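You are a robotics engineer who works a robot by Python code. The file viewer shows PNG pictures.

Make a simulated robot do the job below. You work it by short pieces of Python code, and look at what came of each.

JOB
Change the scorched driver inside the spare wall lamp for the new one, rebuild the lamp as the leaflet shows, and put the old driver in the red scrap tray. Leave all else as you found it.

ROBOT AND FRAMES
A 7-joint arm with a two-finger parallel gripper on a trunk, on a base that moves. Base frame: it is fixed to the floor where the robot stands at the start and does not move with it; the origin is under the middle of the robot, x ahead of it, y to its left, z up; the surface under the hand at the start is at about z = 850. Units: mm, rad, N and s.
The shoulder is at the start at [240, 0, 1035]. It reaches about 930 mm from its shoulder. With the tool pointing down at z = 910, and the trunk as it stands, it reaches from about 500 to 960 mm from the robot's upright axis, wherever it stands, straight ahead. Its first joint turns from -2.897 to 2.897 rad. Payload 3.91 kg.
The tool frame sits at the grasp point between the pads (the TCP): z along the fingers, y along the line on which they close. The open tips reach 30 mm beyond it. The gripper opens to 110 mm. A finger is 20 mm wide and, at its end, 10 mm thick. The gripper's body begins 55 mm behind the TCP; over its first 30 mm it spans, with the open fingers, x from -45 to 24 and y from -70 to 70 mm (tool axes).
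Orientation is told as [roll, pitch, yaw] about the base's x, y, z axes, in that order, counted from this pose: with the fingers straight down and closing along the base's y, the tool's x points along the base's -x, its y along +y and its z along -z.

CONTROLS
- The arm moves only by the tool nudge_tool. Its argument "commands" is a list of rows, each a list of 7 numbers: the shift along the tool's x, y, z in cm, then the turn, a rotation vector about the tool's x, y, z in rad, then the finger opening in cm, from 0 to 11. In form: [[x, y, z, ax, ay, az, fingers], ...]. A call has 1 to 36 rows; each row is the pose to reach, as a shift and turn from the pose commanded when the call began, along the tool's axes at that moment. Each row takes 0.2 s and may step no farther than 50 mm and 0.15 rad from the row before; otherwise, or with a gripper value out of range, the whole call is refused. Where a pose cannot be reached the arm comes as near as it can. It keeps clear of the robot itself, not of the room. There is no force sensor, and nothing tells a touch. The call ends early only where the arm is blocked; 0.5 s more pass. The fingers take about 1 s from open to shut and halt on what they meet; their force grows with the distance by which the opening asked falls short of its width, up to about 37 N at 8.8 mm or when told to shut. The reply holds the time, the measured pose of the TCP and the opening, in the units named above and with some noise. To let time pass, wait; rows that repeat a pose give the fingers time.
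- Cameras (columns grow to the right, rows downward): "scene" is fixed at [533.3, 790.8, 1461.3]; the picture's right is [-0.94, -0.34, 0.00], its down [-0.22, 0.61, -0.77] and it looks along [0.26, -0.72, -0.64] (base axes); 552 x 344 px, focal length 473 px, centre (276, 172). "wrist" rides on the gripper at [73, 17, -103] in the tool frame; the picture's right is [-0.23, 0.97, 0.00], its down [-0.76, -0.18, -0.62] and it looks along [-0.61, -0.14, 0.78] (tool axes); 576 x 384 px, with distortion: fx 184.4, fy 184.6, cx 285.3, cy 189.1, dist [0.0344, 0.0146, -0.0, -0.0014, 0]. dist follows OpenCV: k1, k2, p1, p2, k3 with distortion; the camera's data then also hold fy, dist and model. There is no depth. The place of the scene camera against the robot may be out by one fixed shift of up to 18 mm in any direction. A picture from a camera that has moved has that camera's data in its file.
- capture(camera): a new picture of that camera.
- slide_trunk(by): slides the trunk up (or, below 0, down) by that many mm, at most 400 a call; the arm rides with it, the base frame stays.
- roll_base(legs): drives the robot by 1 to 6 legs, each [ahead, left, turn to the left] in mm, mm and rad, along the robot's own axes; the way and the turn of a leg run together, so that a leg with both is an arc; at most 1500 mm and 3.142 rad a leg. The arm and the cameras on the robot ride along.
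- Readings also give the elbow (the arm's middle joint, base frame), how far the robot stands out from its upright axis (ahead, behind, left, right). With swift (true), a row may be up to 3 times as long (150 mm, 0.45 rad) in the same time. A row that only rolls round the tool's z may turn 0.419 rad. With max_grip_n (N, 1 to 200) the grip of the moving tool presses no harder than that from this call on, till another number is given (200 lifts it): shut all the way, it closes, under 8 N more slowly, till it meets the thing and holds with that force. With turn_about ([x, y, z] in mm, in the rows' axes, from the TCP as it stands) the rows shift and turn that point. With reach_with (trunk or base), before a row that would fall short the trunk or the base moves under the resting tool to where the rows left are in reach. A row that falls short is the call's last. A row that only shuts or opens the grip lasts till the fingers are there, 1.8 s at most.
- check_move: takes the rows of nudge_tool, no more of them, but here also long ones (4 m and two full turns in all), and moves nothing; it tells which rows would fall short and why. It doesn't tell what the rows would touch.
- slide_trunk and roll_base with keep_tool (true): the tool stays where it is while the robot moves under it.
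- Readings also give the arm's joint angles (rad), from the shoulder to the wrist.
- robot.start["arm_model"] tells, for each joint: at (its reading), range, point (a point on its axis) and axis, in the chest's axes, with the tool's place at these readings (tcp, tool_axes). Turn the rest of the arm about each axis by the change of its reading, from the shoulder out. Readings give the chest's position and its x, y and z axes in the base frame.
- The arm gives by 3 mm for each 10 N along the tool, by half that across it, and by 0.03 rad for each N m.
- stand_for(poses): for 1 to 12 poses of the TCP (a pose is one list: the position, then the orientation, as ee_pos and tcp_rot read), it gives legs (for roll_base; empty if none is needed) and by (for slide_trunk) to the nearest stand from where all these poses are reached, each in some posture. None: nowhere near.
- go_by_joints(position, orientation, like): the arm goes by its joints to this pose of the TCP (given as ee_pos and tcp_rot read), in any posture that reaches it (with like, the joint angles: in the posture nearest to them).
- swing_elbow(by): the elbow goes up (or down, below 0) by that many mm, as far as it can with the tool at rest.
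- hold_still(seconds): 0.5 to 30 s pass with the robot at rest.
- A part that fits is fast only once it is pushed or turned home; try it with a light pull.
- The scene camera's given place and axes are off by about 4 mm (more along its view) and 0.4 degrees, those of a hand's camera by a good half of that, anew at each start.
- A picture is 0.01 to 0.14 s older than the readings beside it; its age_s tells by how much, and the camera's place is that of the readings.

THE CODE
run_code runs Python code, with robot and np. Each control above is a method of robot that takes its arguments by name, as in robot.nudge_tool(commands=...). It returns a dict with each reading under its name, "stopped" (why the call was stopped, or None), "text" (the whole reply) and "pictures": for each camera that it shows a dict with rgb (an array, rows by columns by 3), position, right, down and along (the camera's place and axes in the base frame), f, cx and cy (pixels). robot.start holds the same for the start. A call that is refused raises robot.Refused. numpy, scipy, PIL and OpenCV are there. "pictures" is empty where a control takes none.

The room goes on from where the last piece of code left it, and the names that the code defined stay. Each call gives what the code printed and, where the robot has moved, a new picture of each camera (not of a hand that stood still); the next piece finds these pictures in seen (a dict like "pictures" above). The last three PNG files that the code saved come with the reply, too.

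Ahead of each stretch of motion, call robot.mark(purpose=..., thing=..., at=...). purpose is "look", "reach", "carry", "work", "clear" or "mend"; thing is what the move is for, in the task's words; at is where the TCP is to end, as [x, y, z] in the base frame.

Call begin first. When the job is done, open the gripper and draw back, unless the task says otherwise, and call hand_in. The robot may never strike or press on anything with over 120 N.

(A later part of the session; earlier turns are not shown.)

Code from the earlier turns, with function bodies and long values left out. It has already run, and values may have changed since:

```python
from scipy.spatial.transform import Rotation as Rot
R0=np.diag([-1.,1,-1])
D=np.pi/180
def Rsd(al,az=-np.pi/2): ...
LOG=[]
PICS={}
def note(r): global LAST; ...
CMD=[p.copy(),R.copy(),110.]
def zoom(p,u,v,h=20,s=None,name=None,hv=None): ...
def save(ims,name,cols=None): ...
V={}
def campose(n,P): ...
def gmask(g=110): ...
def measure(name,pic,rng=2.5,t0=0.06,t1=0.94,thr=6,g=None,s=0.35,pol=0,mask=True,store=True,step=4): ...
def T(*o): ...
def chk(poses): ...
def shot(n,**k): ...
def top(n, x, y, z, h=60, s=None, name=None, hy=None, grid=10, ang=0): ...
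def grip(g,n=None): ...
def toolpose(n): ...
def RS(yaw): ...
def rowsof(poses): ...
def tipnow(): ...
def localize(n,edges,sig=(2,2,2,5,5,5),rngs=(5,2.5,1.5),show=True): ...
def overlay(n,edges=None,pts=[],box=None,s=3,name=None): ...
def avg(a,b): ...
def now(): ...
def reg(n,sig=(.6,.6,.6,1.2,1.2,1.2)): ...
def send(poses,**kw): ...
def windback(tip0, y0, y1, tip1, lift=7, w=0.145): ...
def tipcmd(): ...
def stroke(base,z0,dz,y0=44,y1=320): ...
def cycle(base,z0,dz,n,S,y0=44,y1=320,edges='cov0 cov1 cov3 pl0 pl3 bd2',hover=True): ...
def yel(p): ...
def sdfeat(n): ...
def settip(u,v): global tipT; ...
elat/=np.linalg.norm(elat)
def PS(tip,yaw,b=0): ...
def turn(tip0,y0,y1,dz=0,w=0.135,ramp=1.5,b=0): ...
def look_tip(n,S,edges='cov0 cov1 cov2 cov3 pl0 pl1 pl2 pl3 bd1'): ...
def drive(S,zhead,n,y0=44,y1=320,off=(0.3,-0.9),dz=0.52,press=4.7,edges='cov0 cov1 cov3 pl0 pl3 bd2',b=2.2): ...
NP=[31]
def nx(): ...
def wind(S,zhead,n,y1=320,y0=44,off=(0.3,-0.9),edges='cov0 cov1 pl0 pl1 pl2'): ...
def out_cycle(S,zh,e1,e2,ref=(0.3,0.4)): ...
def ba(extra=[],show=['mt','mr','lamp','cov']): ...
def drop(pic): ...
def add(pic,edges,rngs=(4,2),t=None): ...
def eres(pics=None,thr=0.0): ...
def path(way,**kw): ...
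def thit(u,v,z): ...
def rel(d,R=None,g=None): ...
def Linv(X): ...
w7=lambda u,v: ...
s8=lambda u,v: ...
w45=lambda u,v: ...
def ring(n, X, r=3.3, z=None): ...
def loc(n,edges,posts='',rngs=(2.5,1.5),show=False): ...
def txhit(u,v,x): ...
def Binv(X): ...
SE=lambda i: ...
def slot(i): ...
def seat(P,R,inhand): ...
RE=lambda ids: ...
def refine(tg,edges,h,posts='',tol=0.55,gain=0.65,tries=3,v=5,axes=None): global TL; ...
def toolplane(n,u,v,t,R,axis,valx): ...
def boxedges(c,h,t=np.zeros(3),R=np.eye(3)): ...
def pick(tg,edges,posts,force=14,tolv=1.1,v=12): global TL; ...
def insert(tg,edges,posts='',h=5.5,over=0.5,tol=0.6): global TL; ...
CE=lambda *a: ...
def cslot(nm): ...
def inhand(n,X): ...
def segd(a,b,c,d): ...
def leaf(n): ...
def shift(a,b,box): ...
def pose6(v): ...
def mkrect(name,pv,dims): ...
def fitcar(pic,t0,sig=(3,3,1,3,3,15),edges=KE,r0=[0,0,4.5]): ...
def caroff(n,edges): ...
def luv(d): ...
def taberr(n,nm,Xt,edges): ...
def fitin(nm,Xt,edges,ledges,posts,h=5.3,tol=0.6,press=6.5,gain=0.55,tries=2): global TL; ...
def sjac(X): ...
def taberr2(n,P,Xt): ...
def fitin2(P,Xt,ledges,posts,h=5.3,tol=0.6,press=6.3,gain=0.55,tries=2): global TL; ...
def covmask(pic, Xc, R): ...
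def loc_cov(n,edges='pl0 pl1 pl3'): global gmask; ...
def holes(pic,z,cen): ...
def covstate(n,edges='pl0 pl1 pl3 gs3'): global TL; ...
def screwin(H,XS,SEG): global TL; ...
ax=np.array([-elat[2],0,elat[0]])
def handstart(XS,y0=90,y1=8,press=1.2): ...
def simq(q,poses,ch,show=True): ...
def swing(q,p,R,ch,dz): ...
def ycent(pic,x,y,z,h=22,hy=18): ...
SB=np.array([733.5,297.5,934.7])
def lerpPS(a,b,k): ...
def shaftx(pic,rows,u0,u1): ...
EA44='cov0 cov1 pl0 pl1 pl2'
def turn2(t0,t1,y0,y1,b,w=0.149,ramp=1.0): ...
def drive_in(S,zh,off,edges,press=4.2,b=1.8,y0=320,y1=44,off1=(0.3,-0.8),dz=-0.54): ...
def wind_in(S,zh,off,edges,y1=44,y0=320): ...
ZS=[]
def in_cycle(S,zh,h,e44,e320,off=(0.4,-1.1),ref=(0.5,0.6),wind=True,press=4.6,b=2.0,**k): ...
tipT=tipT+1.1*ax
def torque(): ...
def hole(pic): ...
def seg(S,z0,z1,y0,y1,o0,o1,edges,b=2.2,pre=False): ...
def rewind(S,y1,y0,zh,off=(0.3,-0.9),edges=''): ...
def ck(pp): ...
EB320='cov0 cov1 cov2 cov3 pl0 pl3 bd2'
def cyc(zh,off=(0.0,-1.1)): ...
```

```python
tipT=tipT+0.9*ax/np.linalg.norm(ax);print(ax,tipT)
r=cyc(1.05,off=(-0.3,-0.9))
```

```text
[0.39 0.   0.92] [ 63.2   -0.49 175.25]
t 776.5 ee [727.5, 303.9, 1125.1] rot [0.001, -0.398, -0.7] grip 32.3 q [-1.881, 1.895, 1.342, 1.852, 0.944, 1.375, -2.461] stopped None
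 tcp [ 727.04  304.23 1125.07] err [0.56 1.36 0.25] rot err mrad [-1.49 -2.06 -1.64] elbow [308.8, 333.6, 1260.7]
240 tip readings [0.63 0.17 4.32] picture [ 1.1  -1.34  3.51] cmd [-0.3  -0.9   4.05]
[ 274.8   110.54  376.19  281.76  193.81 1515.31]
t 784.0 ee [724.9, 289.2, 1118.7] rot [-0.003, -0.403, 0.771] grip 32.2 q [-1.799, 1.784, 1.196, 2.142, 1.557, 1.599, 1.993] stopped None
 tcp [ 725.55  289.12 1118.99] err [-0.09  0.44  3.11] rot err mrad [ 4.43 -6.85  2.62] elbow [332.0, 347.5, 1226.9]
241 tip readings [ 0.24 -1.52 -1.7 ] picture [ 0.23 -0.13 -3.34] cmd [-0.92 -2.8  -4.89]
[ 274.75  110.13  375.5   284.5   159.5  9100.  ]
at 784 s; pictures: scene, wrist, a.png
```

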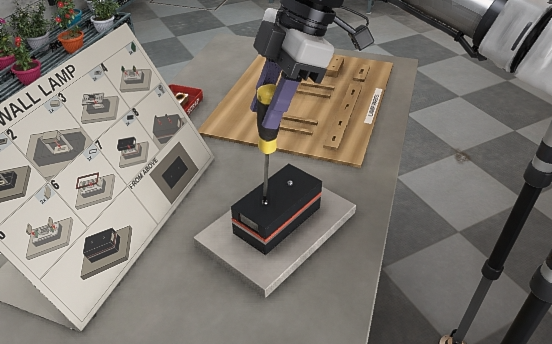

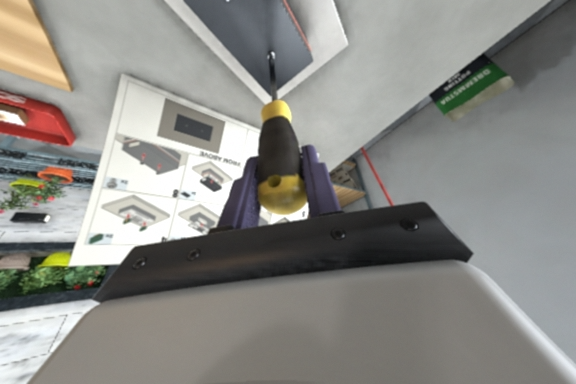

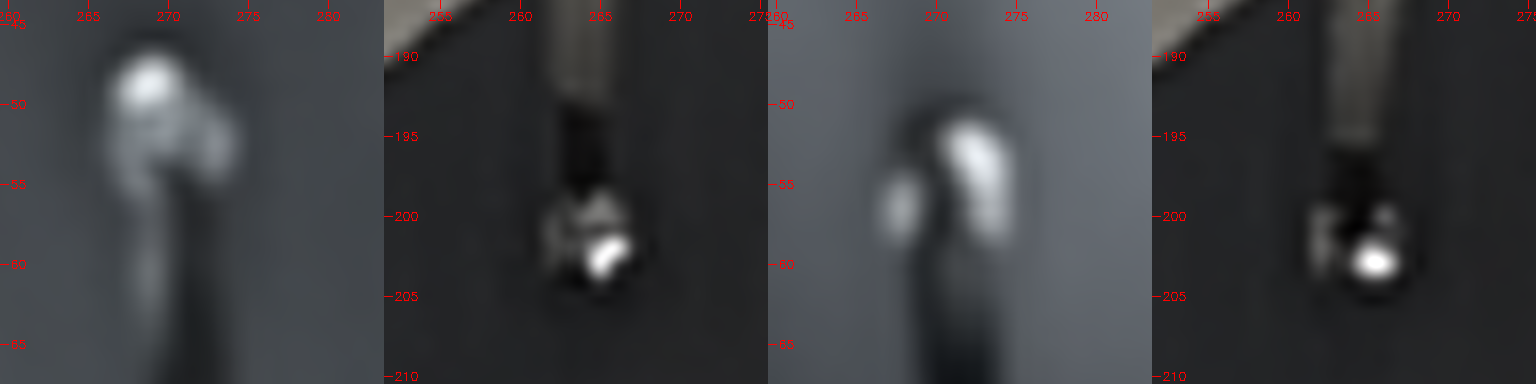

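```python
r=cyc(0.5,off=(-0.4,-0.8))
def headpx(k,u0=264,v0=202):
    g=np.asarray(PICS[k]['rgb']).astype(float).mean(2)[v0-4:v0+4,u0-3:u0+5];return g.round(0).astype(int)
for k in('S5','S241','S'+str(NP[0]-1)): print(k);print(headpx(k))
```

```text
t 791.6 ee [725.2, 304.7, 1123.3] rot [-0.001, -0.398, -0.698] grip 32.2 q [-1.885, 1.89, 1.346, 1.857, 0.948, 1.375, -2.463] stopped None
 tcp [ 725.33  304.53 1124.12] err [-1.05  1.56 -0.15] rot err mrad [-2.93 -2.02 -0.38] elbow [308.0, 333.6, 1258.3]
242 tip readings [-1.08  0.21  3.38] picture [-0.79 -1.37  2.53] cmd [-0.4 -0.8  3.5]
[ 274.6   110.23  384.81  281.71  193.34 1529.94]
t 799.0 ee [725.7, 289.4, 1117.9] rot [-0.002, -0.405, 0.768] grip 32.2 q [-1.799, 1.782, 1.199, 2.143, 1.559, 1.597, 1.993] stopped None
 tcp [ 725.8   289.66 1117.54] err [0.16 0.99 2.2 ] rot err mrad [ 5.71 -6.46  0.47] elbow [332.4, 347.8, 1228.1]
243 tip readings [ 0.43 -0.75 -3.15] picture [ 0.38  0.03 -3.79] cmd [-0.92 -2.8  -5.44]
[ 274.73  109.78  376.12  284.5   159.5  9100.  ]
S5
[[ 37  36  32  32  34  34  35  37]
 [ 36  32  35  54  33  35  33  36]
 [ 30  38 101 179  98  85  36  31]
 [ 35  85  79 108  61  77  60  32]
 [ 36  88  90  79  99 118  53  28]
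 [ 31  63  89 108 244 247  72  27]
 [ 33  40  60  51  90  90  30  30]
 [ 37  32  39  35  49  26  29  36]]
S241
[[ 35  34  21  16  14  24  32  32]
 [ 31  36  20  14  13  31  30  31]
 [ 34  79  53  14  22  92  44  28]
 [ 32  83  31   5  36  56  50  28]
 [ 35  96  57  46 154 125  48  26]
 [ 31  71  43  89 247 246  75  24]
 [ 31  40  28  28  78  76  25  29]
 [ 33  28  30  26  21  24  27  33]]
S243
[[ 34  35  25  15  14  23  32  32]
 [ 32  38  19  14  14  26  31  32]
 [ 33  81  23  11  14  47  31  31]
 [ 34 108  31   0   5  49  38  31]
 [ 46 157  68  28  77  96  34  29]
 [ 40 134  87 107 245 208  57  28]
 [ 32  82  44  42  88  73  26  31]
 [ 33  31  31  32  39  26  29  34]]
at 799 s; pictures: scene, wrist, a.png
```

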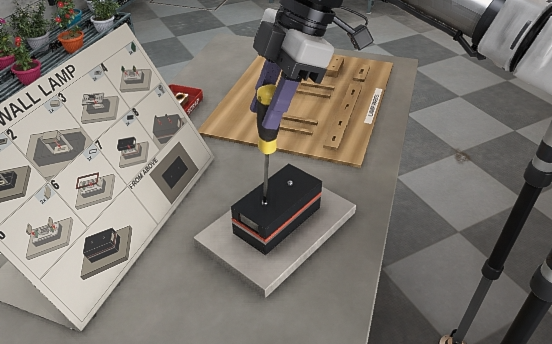

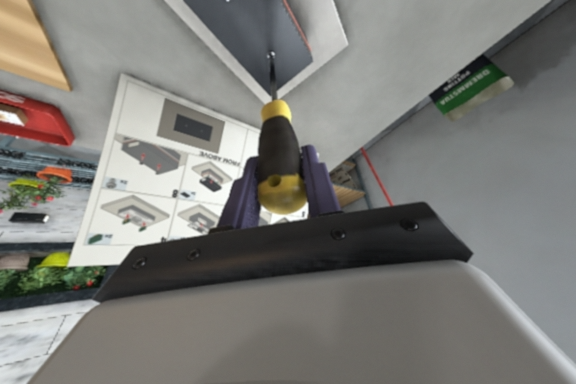

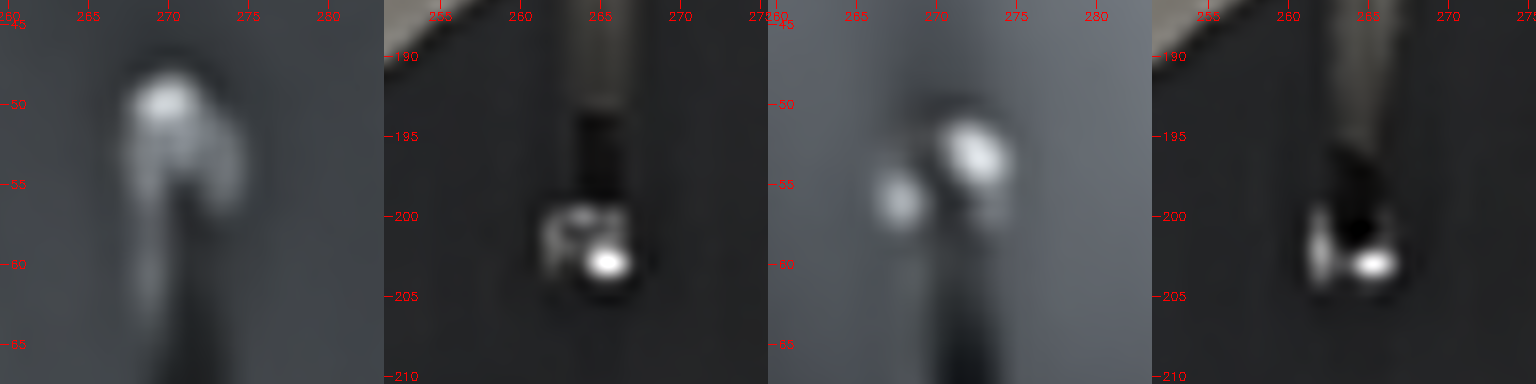

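```python
h=rewind(SB,44,170,0.0,off=(0.1,-0.7),edges='')
print(headpx('S'+str(NP[0]-1)))
```

```text
t 803.2 ee [742.2, 296.8, 1122.4] rot [0.003, -0.394, 2.967] grip 32.2 q [-1.428, 1.983, 1.517, 1.602, 1.145, 2.002, -0.023] stopped None
 tcp [ 743.35  296.94 1122.3 ] err [ 0.8   2.21 -0.67] rot err mrad [-1.94 -1.13  2.66] elbow [461.6, 320.8, 1286.0]
244 tip readings [1.11 1.12 1.51] picture [1.11 1.12 1.51] cmd [ 0.1 -0.7  2.2]
[[ 31  20  20  22  25  31  32  32]
 [ 27  24  20  21  18  37  30  30]
 [ 26  59  21  14  36  95  35  27]
 [ 31  97  55  56  62  90  53  30]
 [ 32 109  87  75  89 113  51  29]
 [ 26  86  76 102 244 211  63  26]
 [ 24  53  57  38  82  73  29  31]
 [ 28  27  35  26  33  24  29  34]]
at 803 s; pictures: scene, wrist, a.png
```

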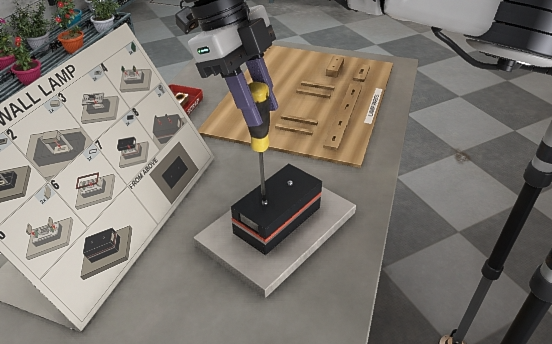

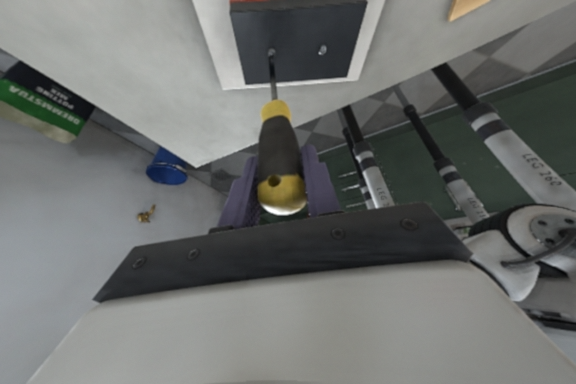

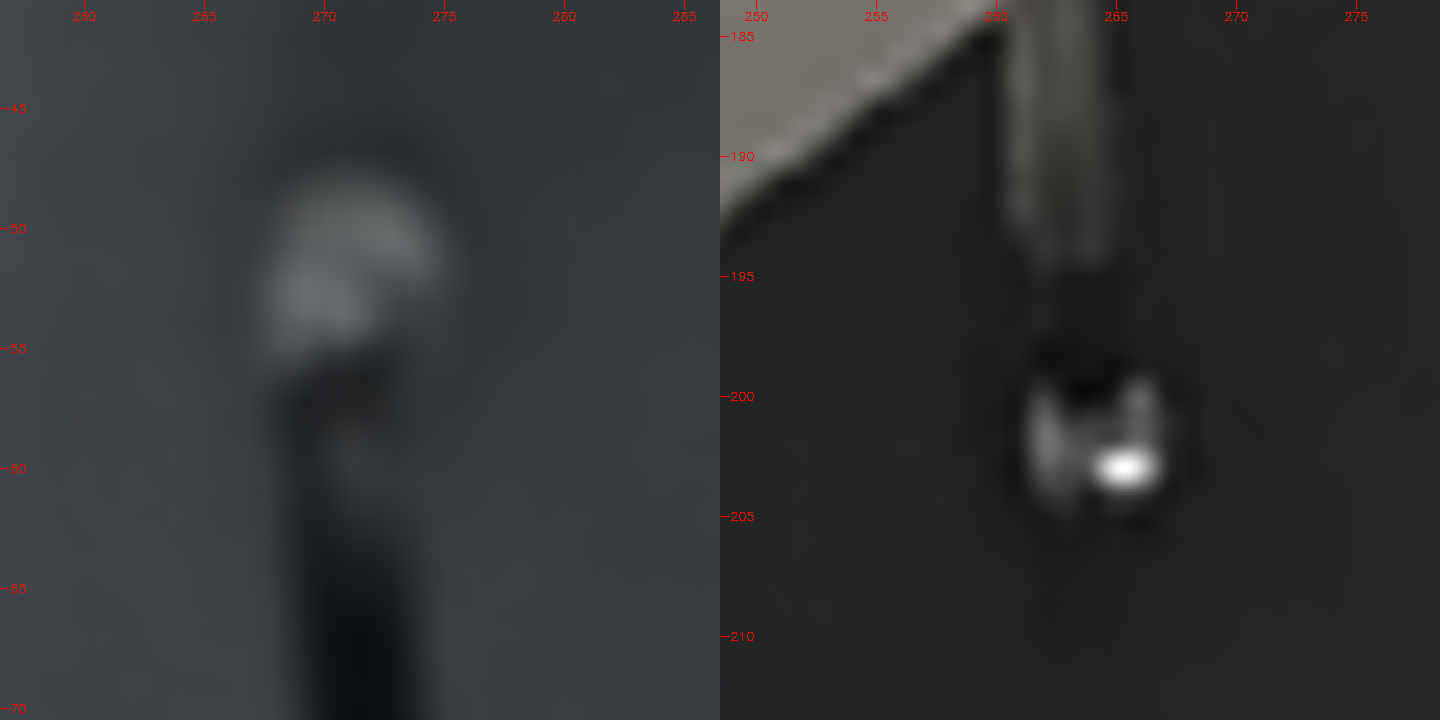

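```python
p0=SB+[-0.4,-1.6,0];p1=SB+[0.1,-0.8,0]
pp=[PS(p0+[0,0,-1.5],170),PS(p0+[0,0,-5.5],170,1.6),PS(p0+[0,0,-8.2],170,2.9)]+turn2(p0+[0,0,-8.2],p1+[0,0,-9.4],170,44,3.5)
send(pp);n=nx();r=look_tip(n,SB,EA44);print('yaw lag',torque(),sdfeat('W'+n));print(headpx('S'+n))
```

```text
t 807.5 ee [723.3, 287.3, 1118.2] rot [0.004, -0.418, 0.771] grip 32.2 q [-1.787, 1.751, 1.185, 2.157, 1.592, 1.63, 1.977] stopped None
 tcp [ 723.56  287.44 1118.13] err [-1.31 -0.05  6.75] rot err mrad [ 19.4  -11.94   4.99] elbow [335.9, 350.9, 1216.9]
245 tip readings [-0.82 -0.39 -2.4 ] picture [ 0.23  0.12 -3.65] cmd [-1.69 -3.99 -9.4 ]
yaw lag 4.9865253863085295 [ 274.65  109.62  372.62  284.5   159.5  9100.  ]
[[ 34  36  25  15  13  22  33  33]
 [ 33  34  19  14  12  21  32  33]
 [ 30  42  16  12  10  22  33  32]
 [ 38 110  30   0   2  31  26  31]
 [ 40 122  52  24  74  92  26  29]
 [ 31  80  78 104 247 236  66  27]
 [ 31  42  37  38  91  85  25  29]
 [ 35  32  30  29  39  26  28  33]]
at 808 s; pictures: scene, wrist, a.png
```

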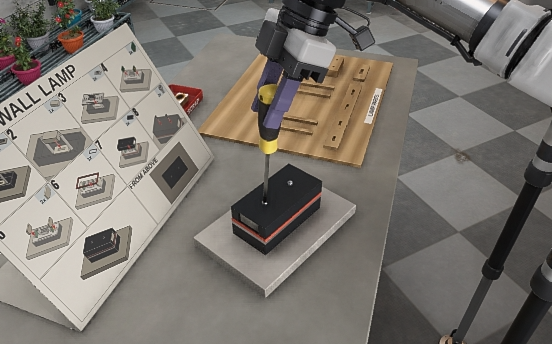

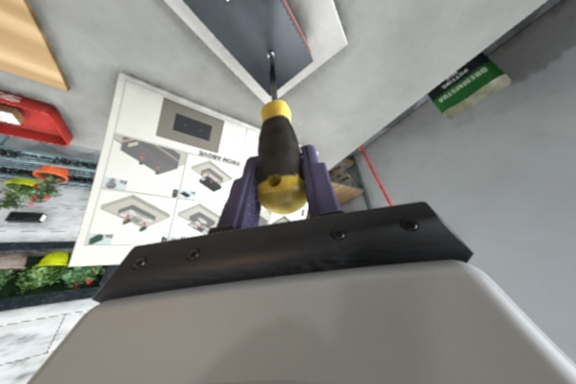

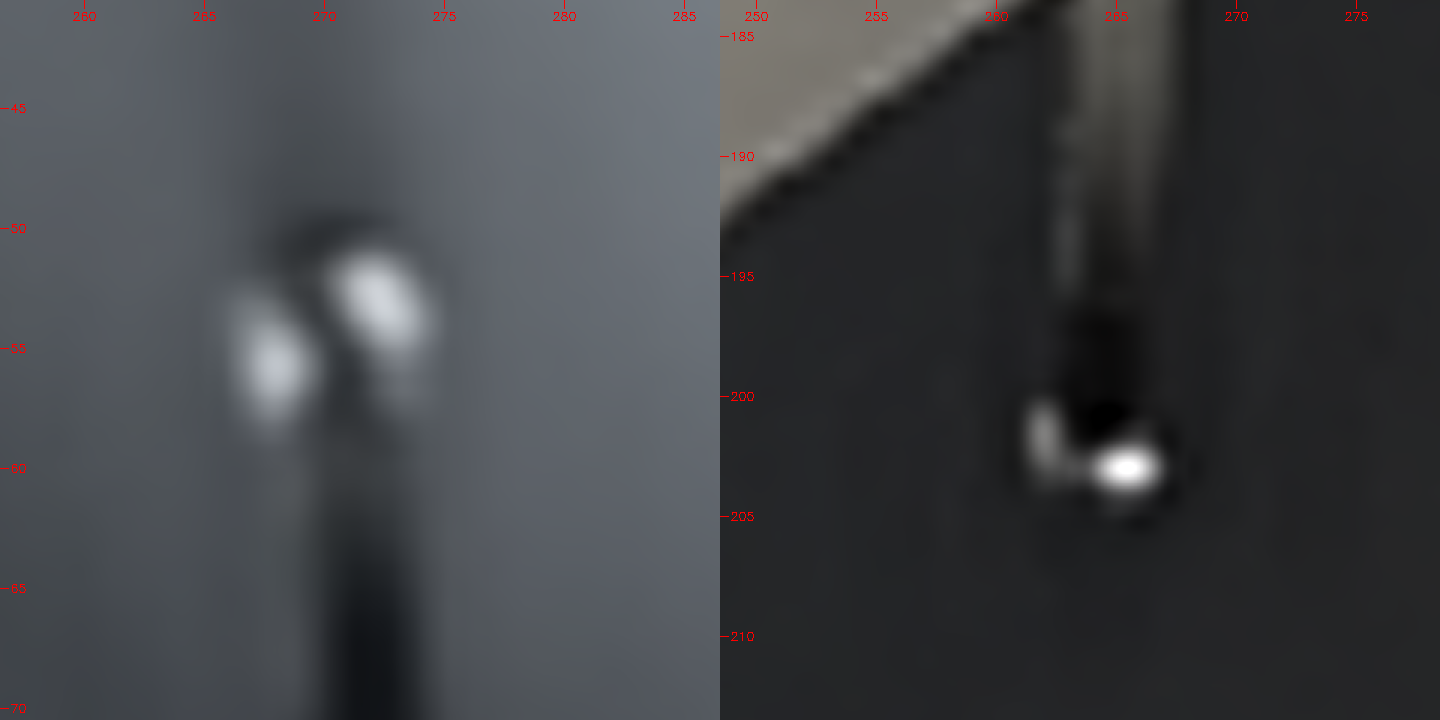

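```python
for i in range(0,12): print(i,LOG[i][0],LOG[i][1],LOG[i][3])
cur=tipcmd()
lift=[PS(SB+[0.1,-0.8,-3],44,1.0),PS(SB+[0.1,-0.8,6],44),PS(SB+[0.1,-0.8,25],46),PS(SB+[2,-6,45],50)]
way=[PS([800,20,985],100),(np.array([880,-90,1075.]),Rsd(55*D,-88*D),0),(np.array([945,-157,935.]),Rsd(31*D,-89.1*D),0),(np.array([944.2,-161,877.8]),Rsd(24.5*D,-89.1*D),0)]
pp=lift+path(way,start=list(lift[-1]))
print(len(pp))
o=simq(LAST['joint angles'],pp,np.array(LAST['chest position']))
print(robot.check_move(commands=rowsof(pp[:36]))['text'])
```

```text
0 [ 555.6   19.1 1114.3] [ 0. -0. -0.] [-1.2   1.89  0.9   2.08  0.92  1.94  2.02]
1 [ 695.3   19.2 1114. ] [ 0. -0. -0.] [-1.2   1.89  0.9   2.08  0.92  1.94  2.02]
2 [ 695.8   19.4 1113.6] [ 0. -0. -0.] [-1.24  1.73  1.11  2.31  1.14  1.79  1.99]
3 [ 770.1  169.9 1019.6] [ 0. -0. -0.] [-1.45  1.65  1.43  2.06  1.43  1.66  2.52]
4 [813.6 241.2 945.8] [ 0. -0. -0.] [-1.42  1.56  1.57  1.82  1.58  1.57  2.74]
5 [776.5 229.6 940. ] [ 0. -0.  0.] [-1.51  1.55  1.59  1.96  1.59  1.56  2.69]
6 [ 909.8 -169.8  986.3] [-0.    0.44  1.57] [-0.68  1.57  1.52  1.67  1.32  1.25  0.62]
7 [ 945.4 -154.   927.5] [-0.    1.03  1.57] [-0.79  1.14  1.41  1.49  1.13  1.1   1.11]
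8 [ 945.6 -154.   927.3] [-0.    1.03  1.57] [-0.79  1.45  1.76  1.48  0.66  0.85  1.35]
9 [ 943.5 -163.1  881.6] [-0.    1.14  1.58] [-0.78  1.3   1.76  1.42  0.63  0.85  1.48]
10 [ 943.4 -163.   881.9] [-0.    1.14  1.58] [-0.78  1.3   1.76  1.42  0.63  0.84  1.48]
11 [ 697.3  238.1 1129.9] [-0.01 -0.4   0.  ] [-1.87  1.6   1.09  2.24  1.39  1.56  2.73]
25
[ 726.  290. 1118.] [-1.78  1.75  1.19  2.13  1.57  1.64  1.99] el [ 339.  351. 1216.] 0.0
[ 729.  285. 1166.] [-1.74  1.84  1.12  2.06  1.49  1.71  1.9 ] el [ 354.  343. 1249.] 0.0
[ 753.  193. 1168.] [-1.52  1.99  1.17  2.08  1.4   1.78  1.36] el [ 426.  321. 1299.] 0.0
[ 785.   74. 1170.] [-1.15  2.16  1.33  1.96  1.2   1.84  0.75] el [ 530.  254. 1347.] 0.0
[ 821.  -15. 1147.] [-0.93  2.06  1.38  1.82  1.1   1.75  0.49] el [ 594.  231. 1315.] 0.0
[ 852.  -54. 1109.] [-0.94  1.84  1.34  1.81  1.1   1.52  0.56] el [ 609.  258. 1243.] 0.0
[ 887.  -97. 1059.] [-0.92  1.57  1.35  1.77  1.12  1.28  0.71] el [ 623.  266. 1145.] 0.0
[ 934. -146.  957.] [-0.83  1.25  1.42  1.58  1.13  1.1   0.98] el [ 637.  229. 1031.] 0.0
[ 944. -161.  878.] [-0.79  1.04  1.42  1.43  1.09  1.07  1.24] el [623. 198. 960.] 0.0
[ 944. -161.  878.] [-0.79  1.04  1.42  1.43  1.09  1.07  1.24] el [623. 198. 960.] 0.0
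every row is in reach
at 808 s; pictures: scene, wrist
```

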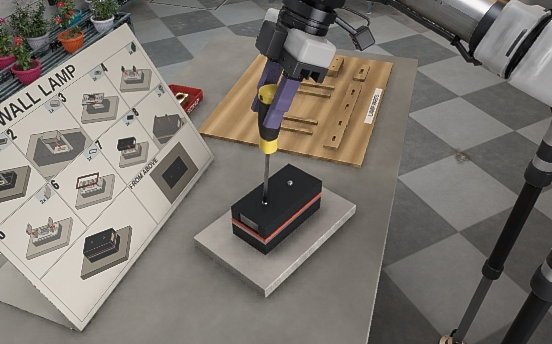

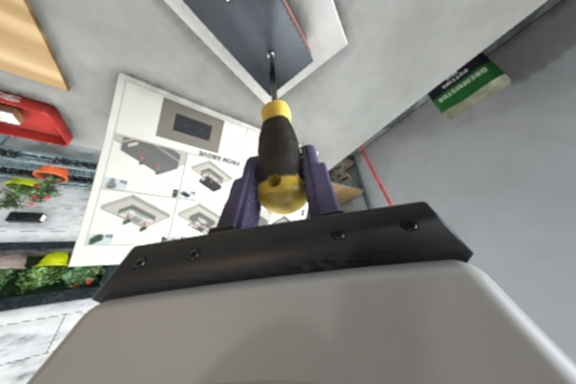

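```python
robot.mark(purpose='carry',thing='screwdriver back to its place',at=[944.2,-161,877.8])
send(lift[:3]);n=nx();shot(n)
print(headpx('S5'));print(headpx('S'+n));print(headpx('S5',289,182));print(headpx('S'+n,289,182))
save([zoom(PICS['S5'],277,192,24,14),zoom(PICS['S'+n],277,192,24,14)],'a.png')
zoom(PICS['W'+n],272,50,30,14,name='b.png');print(sdfeat('W'+n))
```

```text
t 808.7 ee [727.2, 291.4, 1146.5] rot [-0.003, -0.395, 0.802] grip 32.2 q [-1.766, 1.792, 1.14, 2.086, 1.525, 1.669, 1.983] stopped None
 tcp [ 728.16  291.74 1146.65] err [1.29 1.3  0.88] rot err mrad [-3.46 -2.23 -0.66] elbow [344.6, 349.6, 1231.5]
[[ 37  36  32  32  34  34  35  37]
 [ 36  32  35  54  33  35  33  36]
 [ 30  38 101 179  98  85  36  31]
 [ 35  85  79 108  61  77  60  32]
 [ 36  88  90  79  99 118  53  28]
 [ 31  63  89 108 244 247  72  27]
 [ 33  40  60  51  90  90  30  30]
 [ 37  32  39  35  49  26  29  36]]
[[ 36  34  32  33  35  35  37  37]
 [ 34  32  40  41  35  36  35  38]
 [ 29  69 124 136 105  89  35  32]
 [ 36 103  64  78  78  98  48  34]
 [ 37 105  91  96 106 114  47  32]
 [ 32  77  84 108 243 227  68  28]
 [ 32  49  57  50  90  83  30  32]
 [ 36  33  38  35  40  27  32  38]]
[[ 40  40  38  39  39  38  39  39]
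 [ 40  40  35  38  34  35  38  39]
 [ 39  34  43  91  53  49  38  37]
 [ 35  45 113 164 105  73  69  36]
 [ 35  55 119  70  78 104  97  38]
 [ 34  52 110 122 181 240 110  34]
 [ 35  49  76  90 198 139  72  34]
 [ 38  37  44  47  68  61  33  37]]
[[ 39  38  37  39  39  38  38  39]
 [ 39  38  34  35  35  31  38  40]
 [ 37  35  40  76  83  55  32  36]
 [ 33  58 114 132 171 178  69  31]
 [ 37  78 106  64 137 166  95  36]
 [ 34  46 110 111 174 227  97  32]
 [ 34  26  80  88 192 104  59  34]
 [ 39  36  46  51  69  52  33  37]]
[ 275.11  109.79  384.88  284.5   159.5  9100.  ]
at 809 s; pictures: scene, wrist, a.png, b.png
```

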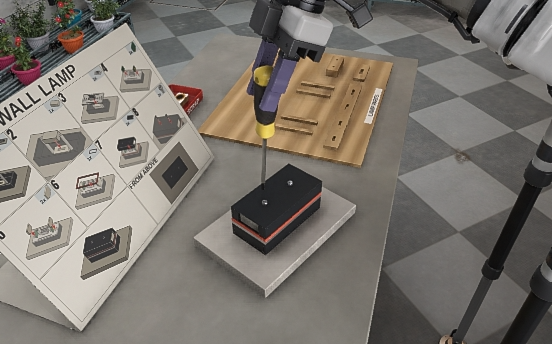

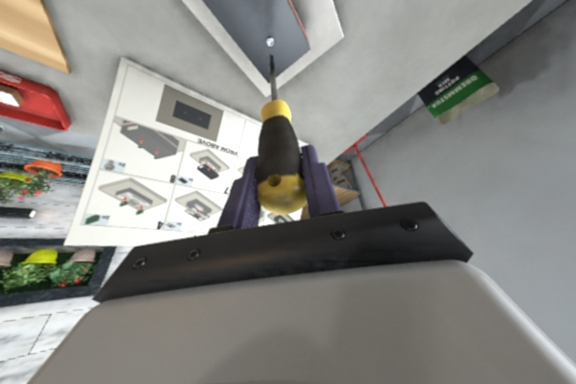

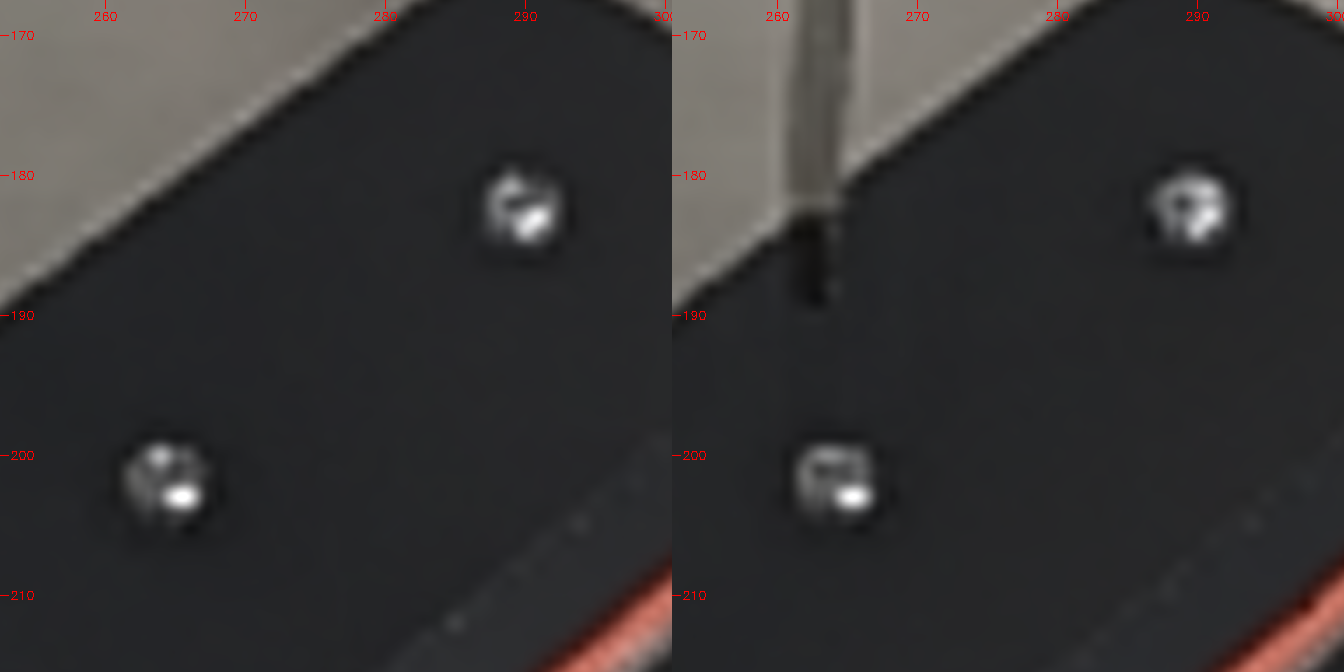

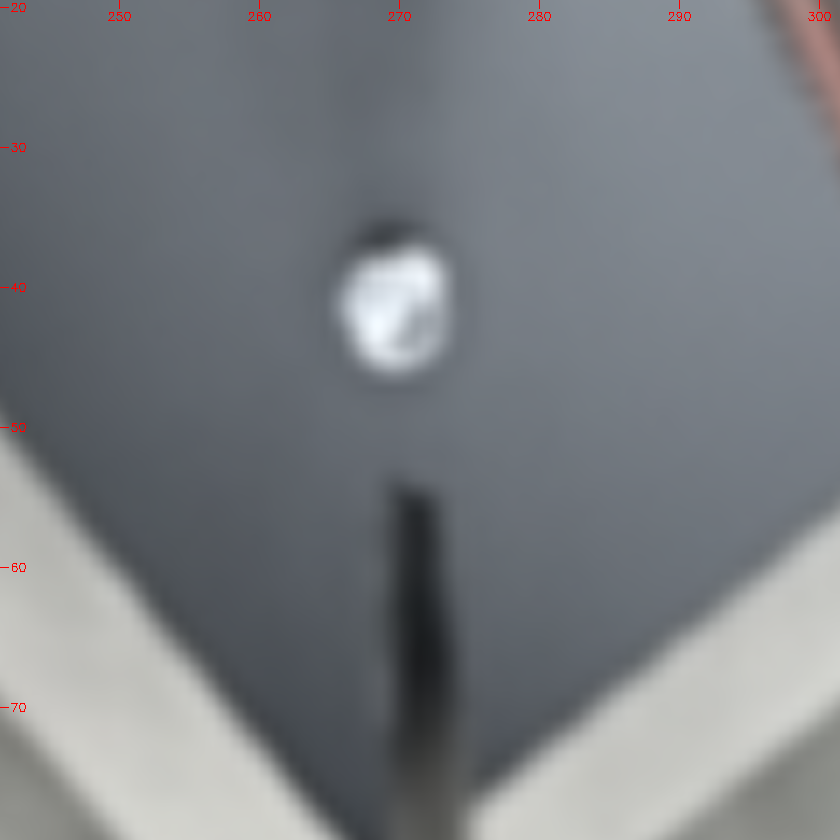

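```python
print([k for k in PICS][:40])
for k in [k for k in PICS if k.startswith('W')][:14]:
    try: t,R=toolpose(k);print(k,t,Rot.from_matrix(R).as_rotvec(), V['d'+k][0] if 'd'+k in V else None)
    except Exception as e: print(k,'-',e)
print([k for k in V if not k.startswith('d')])
for k in V:
    if not k.startswith('d'): print(k,V[k][0])
```

```text
['S0', 'W0', 'W1', 'S1', 'W2', 'S2', 'W3', 'S3', 'W4', 'S4', 'WT2', 'WT1', 'W5', 'S5', 'W6', 'S6', 'W7', 'S7', 'W8', 'S8', 'W9', 'S9', 'W10', 'S10', 'W11', 'S11', 'W12', 'S12', 'W13', 'S13', 'W14', 'S14', 'W15', 'S15', 'S16h', 'W16', 'S16', 'S17h', 'W17', 'S17']
W0 [ 555.54   19.16 1114.27] [0.   3.14 0.  ] [ 0.04  0.11  0.22 -0.07 -0.11 -0.03]
W1 [ 695.65   18.89 1113.29] [0.   3.14 0.  ] [-0.12  0.22 -0.08 -0.07  0.27  0.19]
W2 [ 770.11  168.97 1020.26] [-0.    3.14  0.  ] [-0.31 -0.33 -0.03 -0.63 -0.07  1.04]
W3 [814.73 240.93 946.36] [0.   3.14 0.  ] [ 0.4  -0.61  0.75 -1.56  0.01  0.71]
W4 [777.38 230.72 938.99] [-0.    3.14  0.  ] [ 0.56  1.11 -0.44 -0.1  -0.5  -0.46]
WT2 - 'dWT2'
WT1 - 'dWT1'
W5 [ 909.7  -169.7   986.47] [ 1.97 -1.98  0.44] [-0.28  0.37  0.01 -0.03 -0.   -0.83]
W6 [ 945.45 -153.76  927.25] [ 1.6  -1.59  0.9 ] [-0.27  0.38 -0.52  0.58 -0.01 -0.53]
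W7 [ 944.05 -162.52  880.75] [ 1.53 -1.51  0.98] [ 0.04  0.14 -0.29  0.36 -0.07 -0.02]
W8 [ 943.94 -162.58  881.33] [ 1.53 -1.52  0.98] [0. 0. 0. 0. 0. 0.]
W9 [ 698.37  237.98 1130.48] [-0.    2.74 -0.01] [ 0.96 -0.16  0.51 -0.02 -0.95 -0.03]
W10 [ 702.68  240.67 1118.42] [-0.    2.75 -0.01] [-0.53  0.18 -0.23  0.15  0.56  0.11]
W11 [ 699.45  239.75 1117.05] [-0.    2.74 -0.  ] [-0.61  0.24  0.08  0.8   1.27 -0.17]
['mt', 'mr', 'st', 'sr', 'lamp', 'cov', 'pl', 'brd', 'bd', 'p_sA', 'p_sB', 'fing', 'p_sl1', 'p_sl2', 'p_sl3', 'p_sl4', 'p_hA', 'p_hB', 'gas', 'gpose', 'p_pA', 'p_pB', 'slu', 'slv', 'sld', 'car', 'cs', 'hou', 'ndp', 'nd', 'skp', 'sk', 'cq', 'cd']
mt [0.24 2.3  0.81]
mr [ 0.3  -0.79 -3.49]
st [ -1.54   7.41 -12.57]
sr [-1.52 -2.05  4.97]
lamp [722.57 267.97  69.02]
cov [ 71.34  36.21 931.28]
pl [119.28  79.18 869.24]
brd [ 808.46 -166.38   91.47]
bd [229.58 179.51 858.09]
p_sA [711.07 239.24 935.12]
p_sB [733.4  297.48 934.69]
fing [55.78  9.81 29.55]
p_sl1 [693.95   0.5  866.55]
p_sl2 [695.68 -59.93 866.23]
p_sl3 [ 697.61 -129.79  866.56]
p_sl4 [ 699.67 -199.5   866.51]
p_hA [ 772.35 -327.5   878.47]
p_hB [ 771.23 -287.98  878.02]
gas [ 70.85  35.92 907.45]
gpose [722.2  268.33  69.23]
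p_pA [711.05 239.43 928.45]
p_pB [733.36 296.99 928.43]
slu [169.82 109.7   39.79 -29.91]
slv [109.89 866.62]
sld [ 8.63 12.64  2.77]
car [722.31 268.22  69.28]
cs [ 61.33  48.1   12.21   8.1    2.2  901.35]
hou [ 71.3  36.2 896.    3. ]
ndp [ 702.2 -309.2   91.5]
nd [ 22.7  12.7 881.6]
skp [722.4 268.1  69. ]
sk [ 23.5  13.5 879.   12.5   3. ]
cq [722.58 268.85 930.85  -2.17   0.37   0.92]
cd [71.2 36.1]
at 809 s; pictures: none, as the robot has not moved
```

```python
for k in ('7','8','9','10','20','40','218','232','242'):
    try: print(k,sdfeat('W'+k))
    except Exception as e: print(k,e)
save([zoom(PICS['W8'],280,140,50,5,hv=95),zoom(PICS['W9'],280,140,50,5,hv=95),zoom(PICS['W246'],280,140,50,5,hv=95)],'a.png',3)
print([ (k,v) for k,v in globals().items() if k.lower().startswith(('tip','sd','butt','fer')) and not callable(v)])
print(R0,elat)
save([zoom(PICS['S5'],215,90,60,7),zoom(PICS['S7'],215,90,60,7)],'b.png')
```

```text
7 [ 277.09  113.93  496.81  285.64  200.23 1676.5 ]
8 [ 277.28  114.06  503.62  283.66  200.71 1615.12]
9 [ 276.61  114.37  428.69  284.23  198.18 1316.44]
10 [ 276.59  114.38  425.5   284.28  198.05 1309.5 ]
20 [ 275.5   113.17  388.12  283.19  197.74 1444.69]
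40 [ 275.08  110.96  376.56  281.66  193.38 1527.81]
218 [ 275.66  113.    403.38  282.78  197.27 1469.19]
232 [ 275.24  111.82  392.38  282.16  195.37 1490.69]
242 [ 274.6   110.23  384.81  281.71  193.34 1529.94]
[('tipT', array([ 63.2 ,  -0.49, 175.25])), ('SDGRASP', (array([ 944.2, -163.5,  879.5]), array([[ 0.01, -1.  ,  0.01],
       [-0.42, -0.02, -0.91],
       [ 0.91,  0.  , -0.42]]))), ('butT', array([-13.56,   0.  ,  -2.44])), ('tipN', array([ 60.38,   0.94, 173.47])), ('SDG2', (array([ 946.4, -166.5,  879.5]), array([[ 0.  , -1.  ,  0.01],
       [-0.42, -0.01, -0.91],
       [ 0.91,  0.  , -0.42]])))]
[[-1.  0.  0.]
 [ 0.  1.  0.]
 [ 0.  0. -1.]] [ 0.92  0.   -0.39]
at 809 s; pictures: a.png, b.png
```

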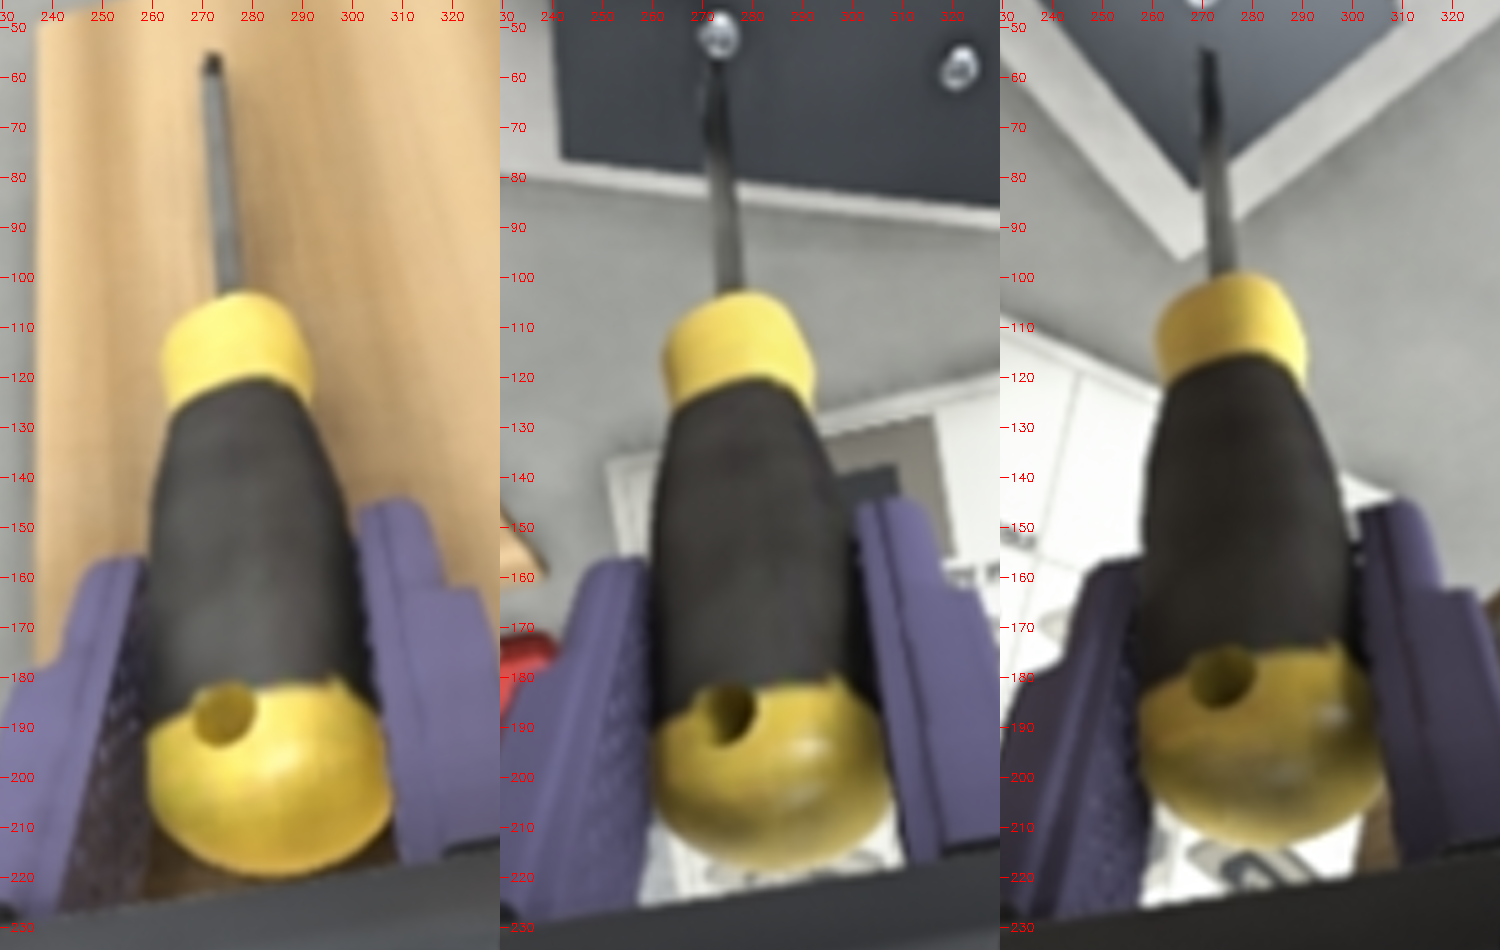

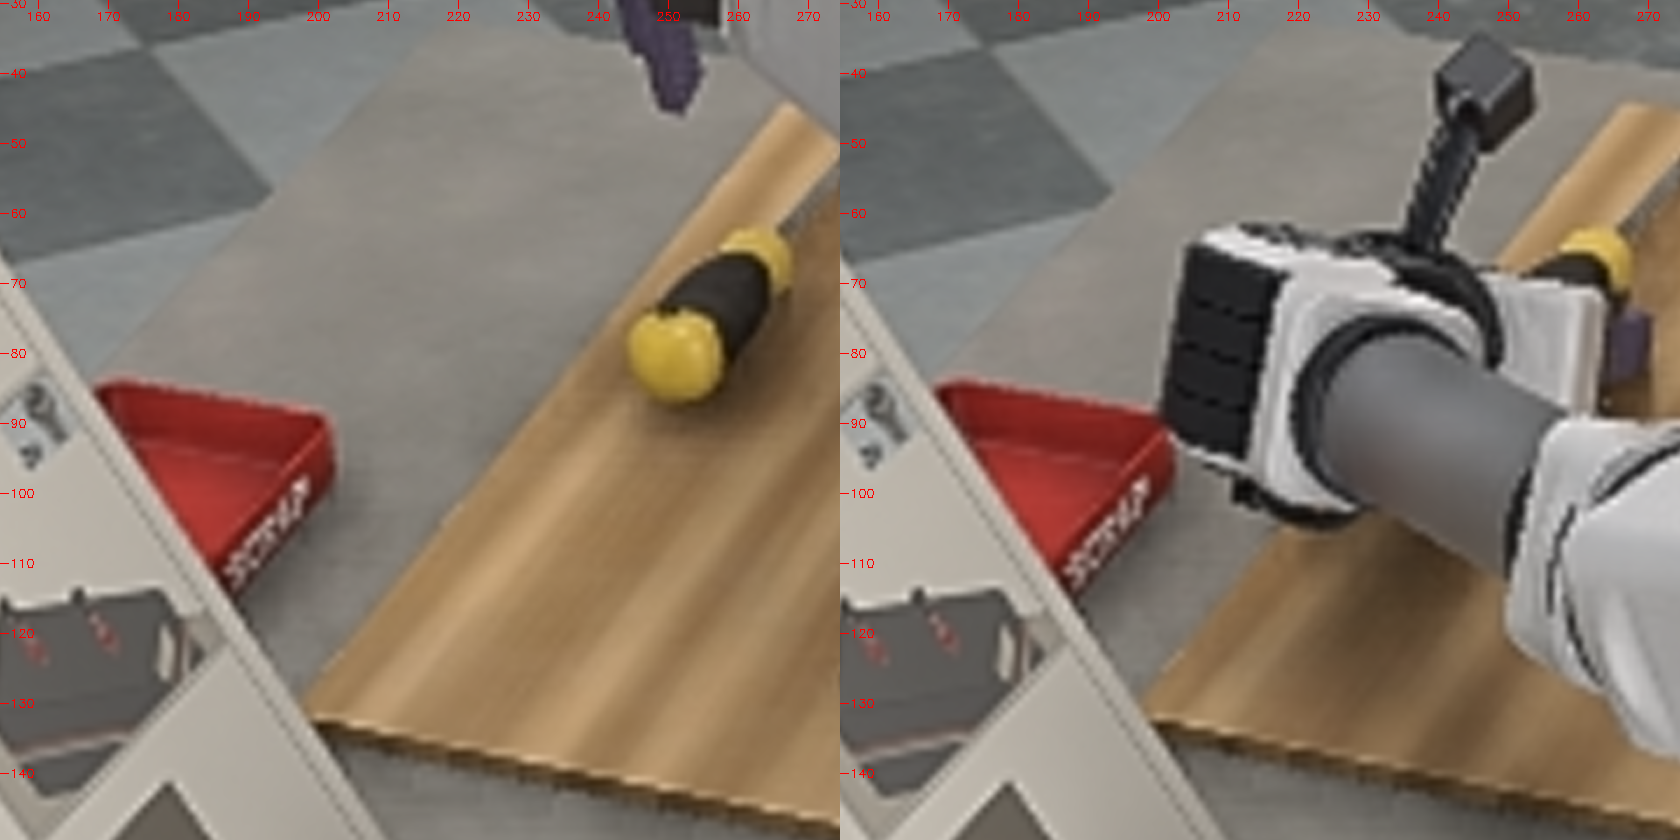

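```python
ch=np.array(LAST['chest position'])
MID=(np.array([915,-122,1005.]),Rsd(42*D,-88.6*D),0)
w1=[PS(SB+[8,-25,55],54),PS([800,20,985],100),(np.array([875,-85,1080.]),Rsd(57*D,-88*D),0),MID]
p1=path(w1,blend=[30,80,50])
o=simq(LAST['joint angles'],p1,ch)
for p,R,g in p1[::2]: print('tip',(p+R@tipT).round(0))
LAY=(np.array([944.2,-158,880.0]),Rsd(24.5*D,-89.1*D),0)
p2=path([(np.array([944.2,-155,915.]),Rsd(27*D,-89.1*D),0),LAY],start=list(MID),v=30,blend=25)
for dz in(70,90,110):
    q=swing(o[-1][0],MID[0],MID[1],ch,dz);print(dz,q.round(2));o2=simq(q,p2,ch)
for p,R,g in p2: print('tip',(p+R@tipT).round(1),p.round(1))
print(chk(p1))
```

```text
[ 730.  281. 1157.] [-1.74  1.83  1.13  2.08  1.5   1.69  1.9 ] el [ 354.  346. 1245.] 0.0
[ 758.  178. 1174.] [-1.48  2.03  1.18  2.07  1.36  1.79  1.27] el [ 441.  313. 1311.] 0.0
[ 789.   61. 1171.] [-1.11  2.16  1.33  1.94  1.18  1.85  0.7 ] el [ 542.  249. 1347.] 0.0
[ 828.  -22. 1138.] [-0.95  2.04  1.38  1.82  1.08  1.67  0.52] el [ 594.  240. 1307.] 0.0
[ 857.  -62. 1101.] [-0.95  1.81  1.35  1.81  1.08  1.44  0.59] el [ 610.  265. 1232.] 0.0
[ 898. -106. 1038.] [-0.92  1.52  1.39  1.75  1.11  1.21  0.76] el [ 627.  266. 1126.] 0.0
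[ 915. -122. 1005.] [-0.88  1.41  1.42  1.69  1.11  1.15  0.85] el [ 633.  255. 1086.] 0.0
tip [737. 288. 971.]
tip [753. 225. 989.]
tip [771. 148. 987.]
tip [789.  67. 984.]
tip [819. -35. 967.]
tip [ 844. -115.  957.]
tip [ 864. -180.  958.]
tip [ 887. -241.  957.]
tip [ 915. -288.  938.]
70 [-0.9   1.62  1.61  1.69  0.85  0.97  0.99]
[ 918. -125.  996.] [-0.89  1.59  1.61  1.67  0.85  0.96  1.01] el [ 634.  259. 1145.] 0.0
[ 939. -150.  930.] [-0.83  1.35  1.62  1.54  0.83  0.92  1.21] el [ 642.  238. 1059.] 0.0
[ 944. -158.  880.] [-0.81  1.21  1.62  1.44  0.82  0.92  1.35] el [ 638.  221. 1011.] 0.0
[ 944. -158.  880.] [-0.81  1.21  1.62  1.44  0.82  0.92  1.35] el [ 638.  221. 1011.] 0.0
90 [-0.89  1.69  1.67  1.69  0.76  0.92  1.04]
[ 918. -125.  996.] [-0.89  1.65  1.67  1.67  0.77  0.91  1.06] el [ 635.  257. 1165.] 0.0
[ 939. -150.  930.] [-0.83  1.41  1.68  1.54  0.75  0.88  1.26] el [ 645.  239. 1076.] 0.0
[ 944. -158.  880.] [-0.8   1.26  1.68  1.44  0.74  0.89  1.4 ] el [ 643.  223. 1025.] 0.0
[ 944. -158.  880.] [-0.8   1.26  1.68  1.44  0.74  0.89  1.4 ] el [ 643.  223. 1025.] 0.0
110 [-0.88  1.75  1.72  1.69  0.68  0.88  1.1 ]
[ 918. -125.  996.] [-0.88  1.71  1.72  1.67  0.68  0.87  1.12] el [ 635.  254. 1184.] 0.0
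[ 939. -150.  930.] [-0.82  1.46  1.73  1.54  0.66  0.85  1.31] el [ 649.  240. 1092.] 0.0
[ 944. -158.  880.] [-0.8   1.31  1.73  1.44  0.65  0.86  1.44] el [ 647.  225. 1040.] 0.0
[ 944. -158.  880.] [-0.8   1.31  1.73  1.44  0.65  0.86  1.44] el [ 647.  225. 1040.] 0.0
tip [ 922.5 -299.6  930.2] [ 918.  -125.4  995.9]
tip [ 928.9 -310.8  920.2] [ 924.6 -132.9  975.3]
tip [ 936.  -322.4  909.2] [ 932.  -141.3  952.5]
tip [ 942.9 -333.1  898.3] [ 939.3 -149.5  929.5]
tip [ 947.3 -340.6  884. ] [ 943.9 -155.5  905.3]
tip [ 947.6 -343.   869.7] [ 944.2 -157.5  886.3]
tip [ 947.6 -343.7  864.8] [ 944.2 -158.   880. ]
every row is in reach
at 809 s; pictures: scene, wrist
```

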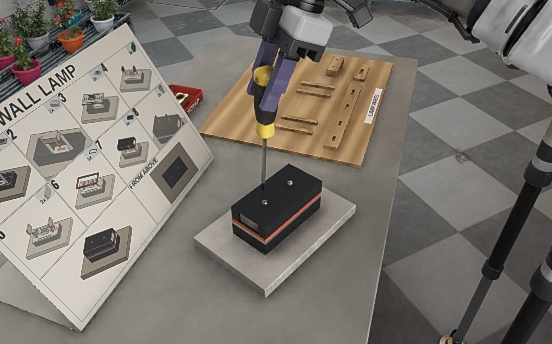

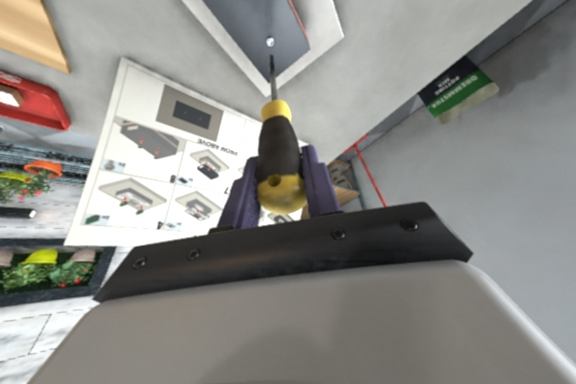

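```python
r=send(p1)
if not r['stopped']:
    dz=float(np.clip(1196-r['elbow'][2],0,140));print('swing',dz)
    r=note(robot.swing_elbow(by=dz));print(r['elbow'],r['text'][-300:])
    p,R=now();print(p,p-CMD[0],Rot.from_matrix(R@CMD[1].T).as_rotvec()*1000)
    o2=simq(LAST['joint angles'],p2,np.array(LAST['chest position']));print(chk(p2))
n=nx();shot(n);print(sdfeat('W'+n))
```

```text
t 812.9 ee [914.2, -122.2, 1003.0] rot [-0.003, 0.838, 1.592] grip 32.2 q [-0.873, 1.326, 1.34, 1.689, 1.199, 1.222, 0.82] stopped None
 tcp [ 914.96 -122.41 1003.74] err [-0.04 -0.41 -1.26] rot err mrad [-0.56 -2.21 -1.02] elbow [629.5, 245.2, 1057.3]
swing 138.70000000000005
t 814.4 ee [913.7, -122.5, 1004.7] rot [-0.003, 0.838, 1.592] grip 32.2 q [-0.89, 1.721, 1.714, 1.688, 0.705, 0.885, 1.094] stopped None
[631.9, 254.6, 1195.3] 714, 1.688, 0.705, 0.885, 1.094]
elbow: [631.9, 254.6, 1195.3]
trunk travel left (down, up): [-653.0, 29.0]
robot x, y, heading: [142.5, -0.4, -0.002]
stands out: [829.0, 340.0, 340.0, 340.0]
chest position: [279.4, -0.3, 1145.0]
chest axes: [[1.0, 0.0, 0.0003], [0.0, 1.0, 0.0], [-0.0003, 0.0, 1.0]]
[ 914.22 -121.86 1004.4 ] [-0.78  0.14 -0.6 ] [ 0.26 -1.49 -1.28]
[ 918. -125.  996.] [-0.88  1.69  1.72  1.67  0.7   0.88  1.12] el [ 634.  254. 1182.] 0.0
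[ 939. -150.  930.] [-0.82  1.43  1.72  1.53  0.68  0.86  1.31] el [ 647.  237. 1090.] 0.0
[ 944. -158.  880.] [-0.8   1.29  1.72  1.43  0.67  0.87  1.44] el [ 644.  222. 1039.] 0.0
[ 944. -158.  880.] [-0.8   1.29  1.72  1.43  0.67  0.87  1.44] el [ 644.  222. 1039.] 0.0
every row is in reach
[ 275.52  109.41  459.75  282.18  193.97 1638.56]
at 814 s; pictures: scene, wrist
```

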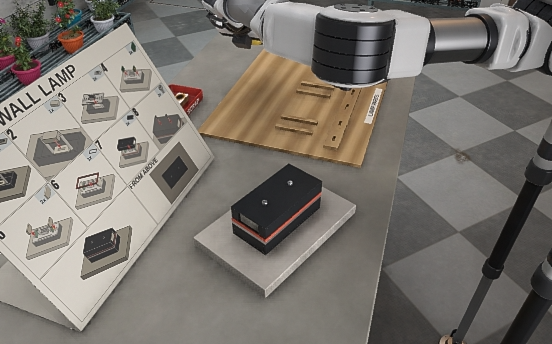

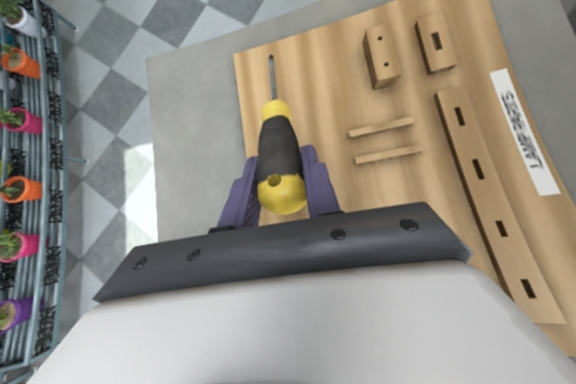

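```python
r=send(p2);n=nx();shot(n);print(sdfeat('W'+n))
save([zoom(PICS['W8'],290,130,90,4,hv=95),zoom(PICS['W'+n],290,130,90,4,hv=95)],'a.png')
save([zoom(PICS['S8'],255,75,30,12),zoom(PICS['S'+n],255,75,30,12)],'b.png')
```

```text
t 816.2 ee [944.4, -156.6, 880.9] rot [-0.007, 1.142, 1.581] grip 32.2 q [-0.803, 1.278, 1.707, 1.431, 0.695, 0.876, 1.433] stopped None
 tcp [ 944.22 -156.67  880.72] err [0.02 1.33 0.72] rot err mrad [ 0.75 -3.    0.57] elbow [641.7, 223.2, 1036.8]
[ 275.76  109.29  476.56  282.37  194.67 1747.25]
at 816 s; pictures: scene, wrist, a.png, b.png
```

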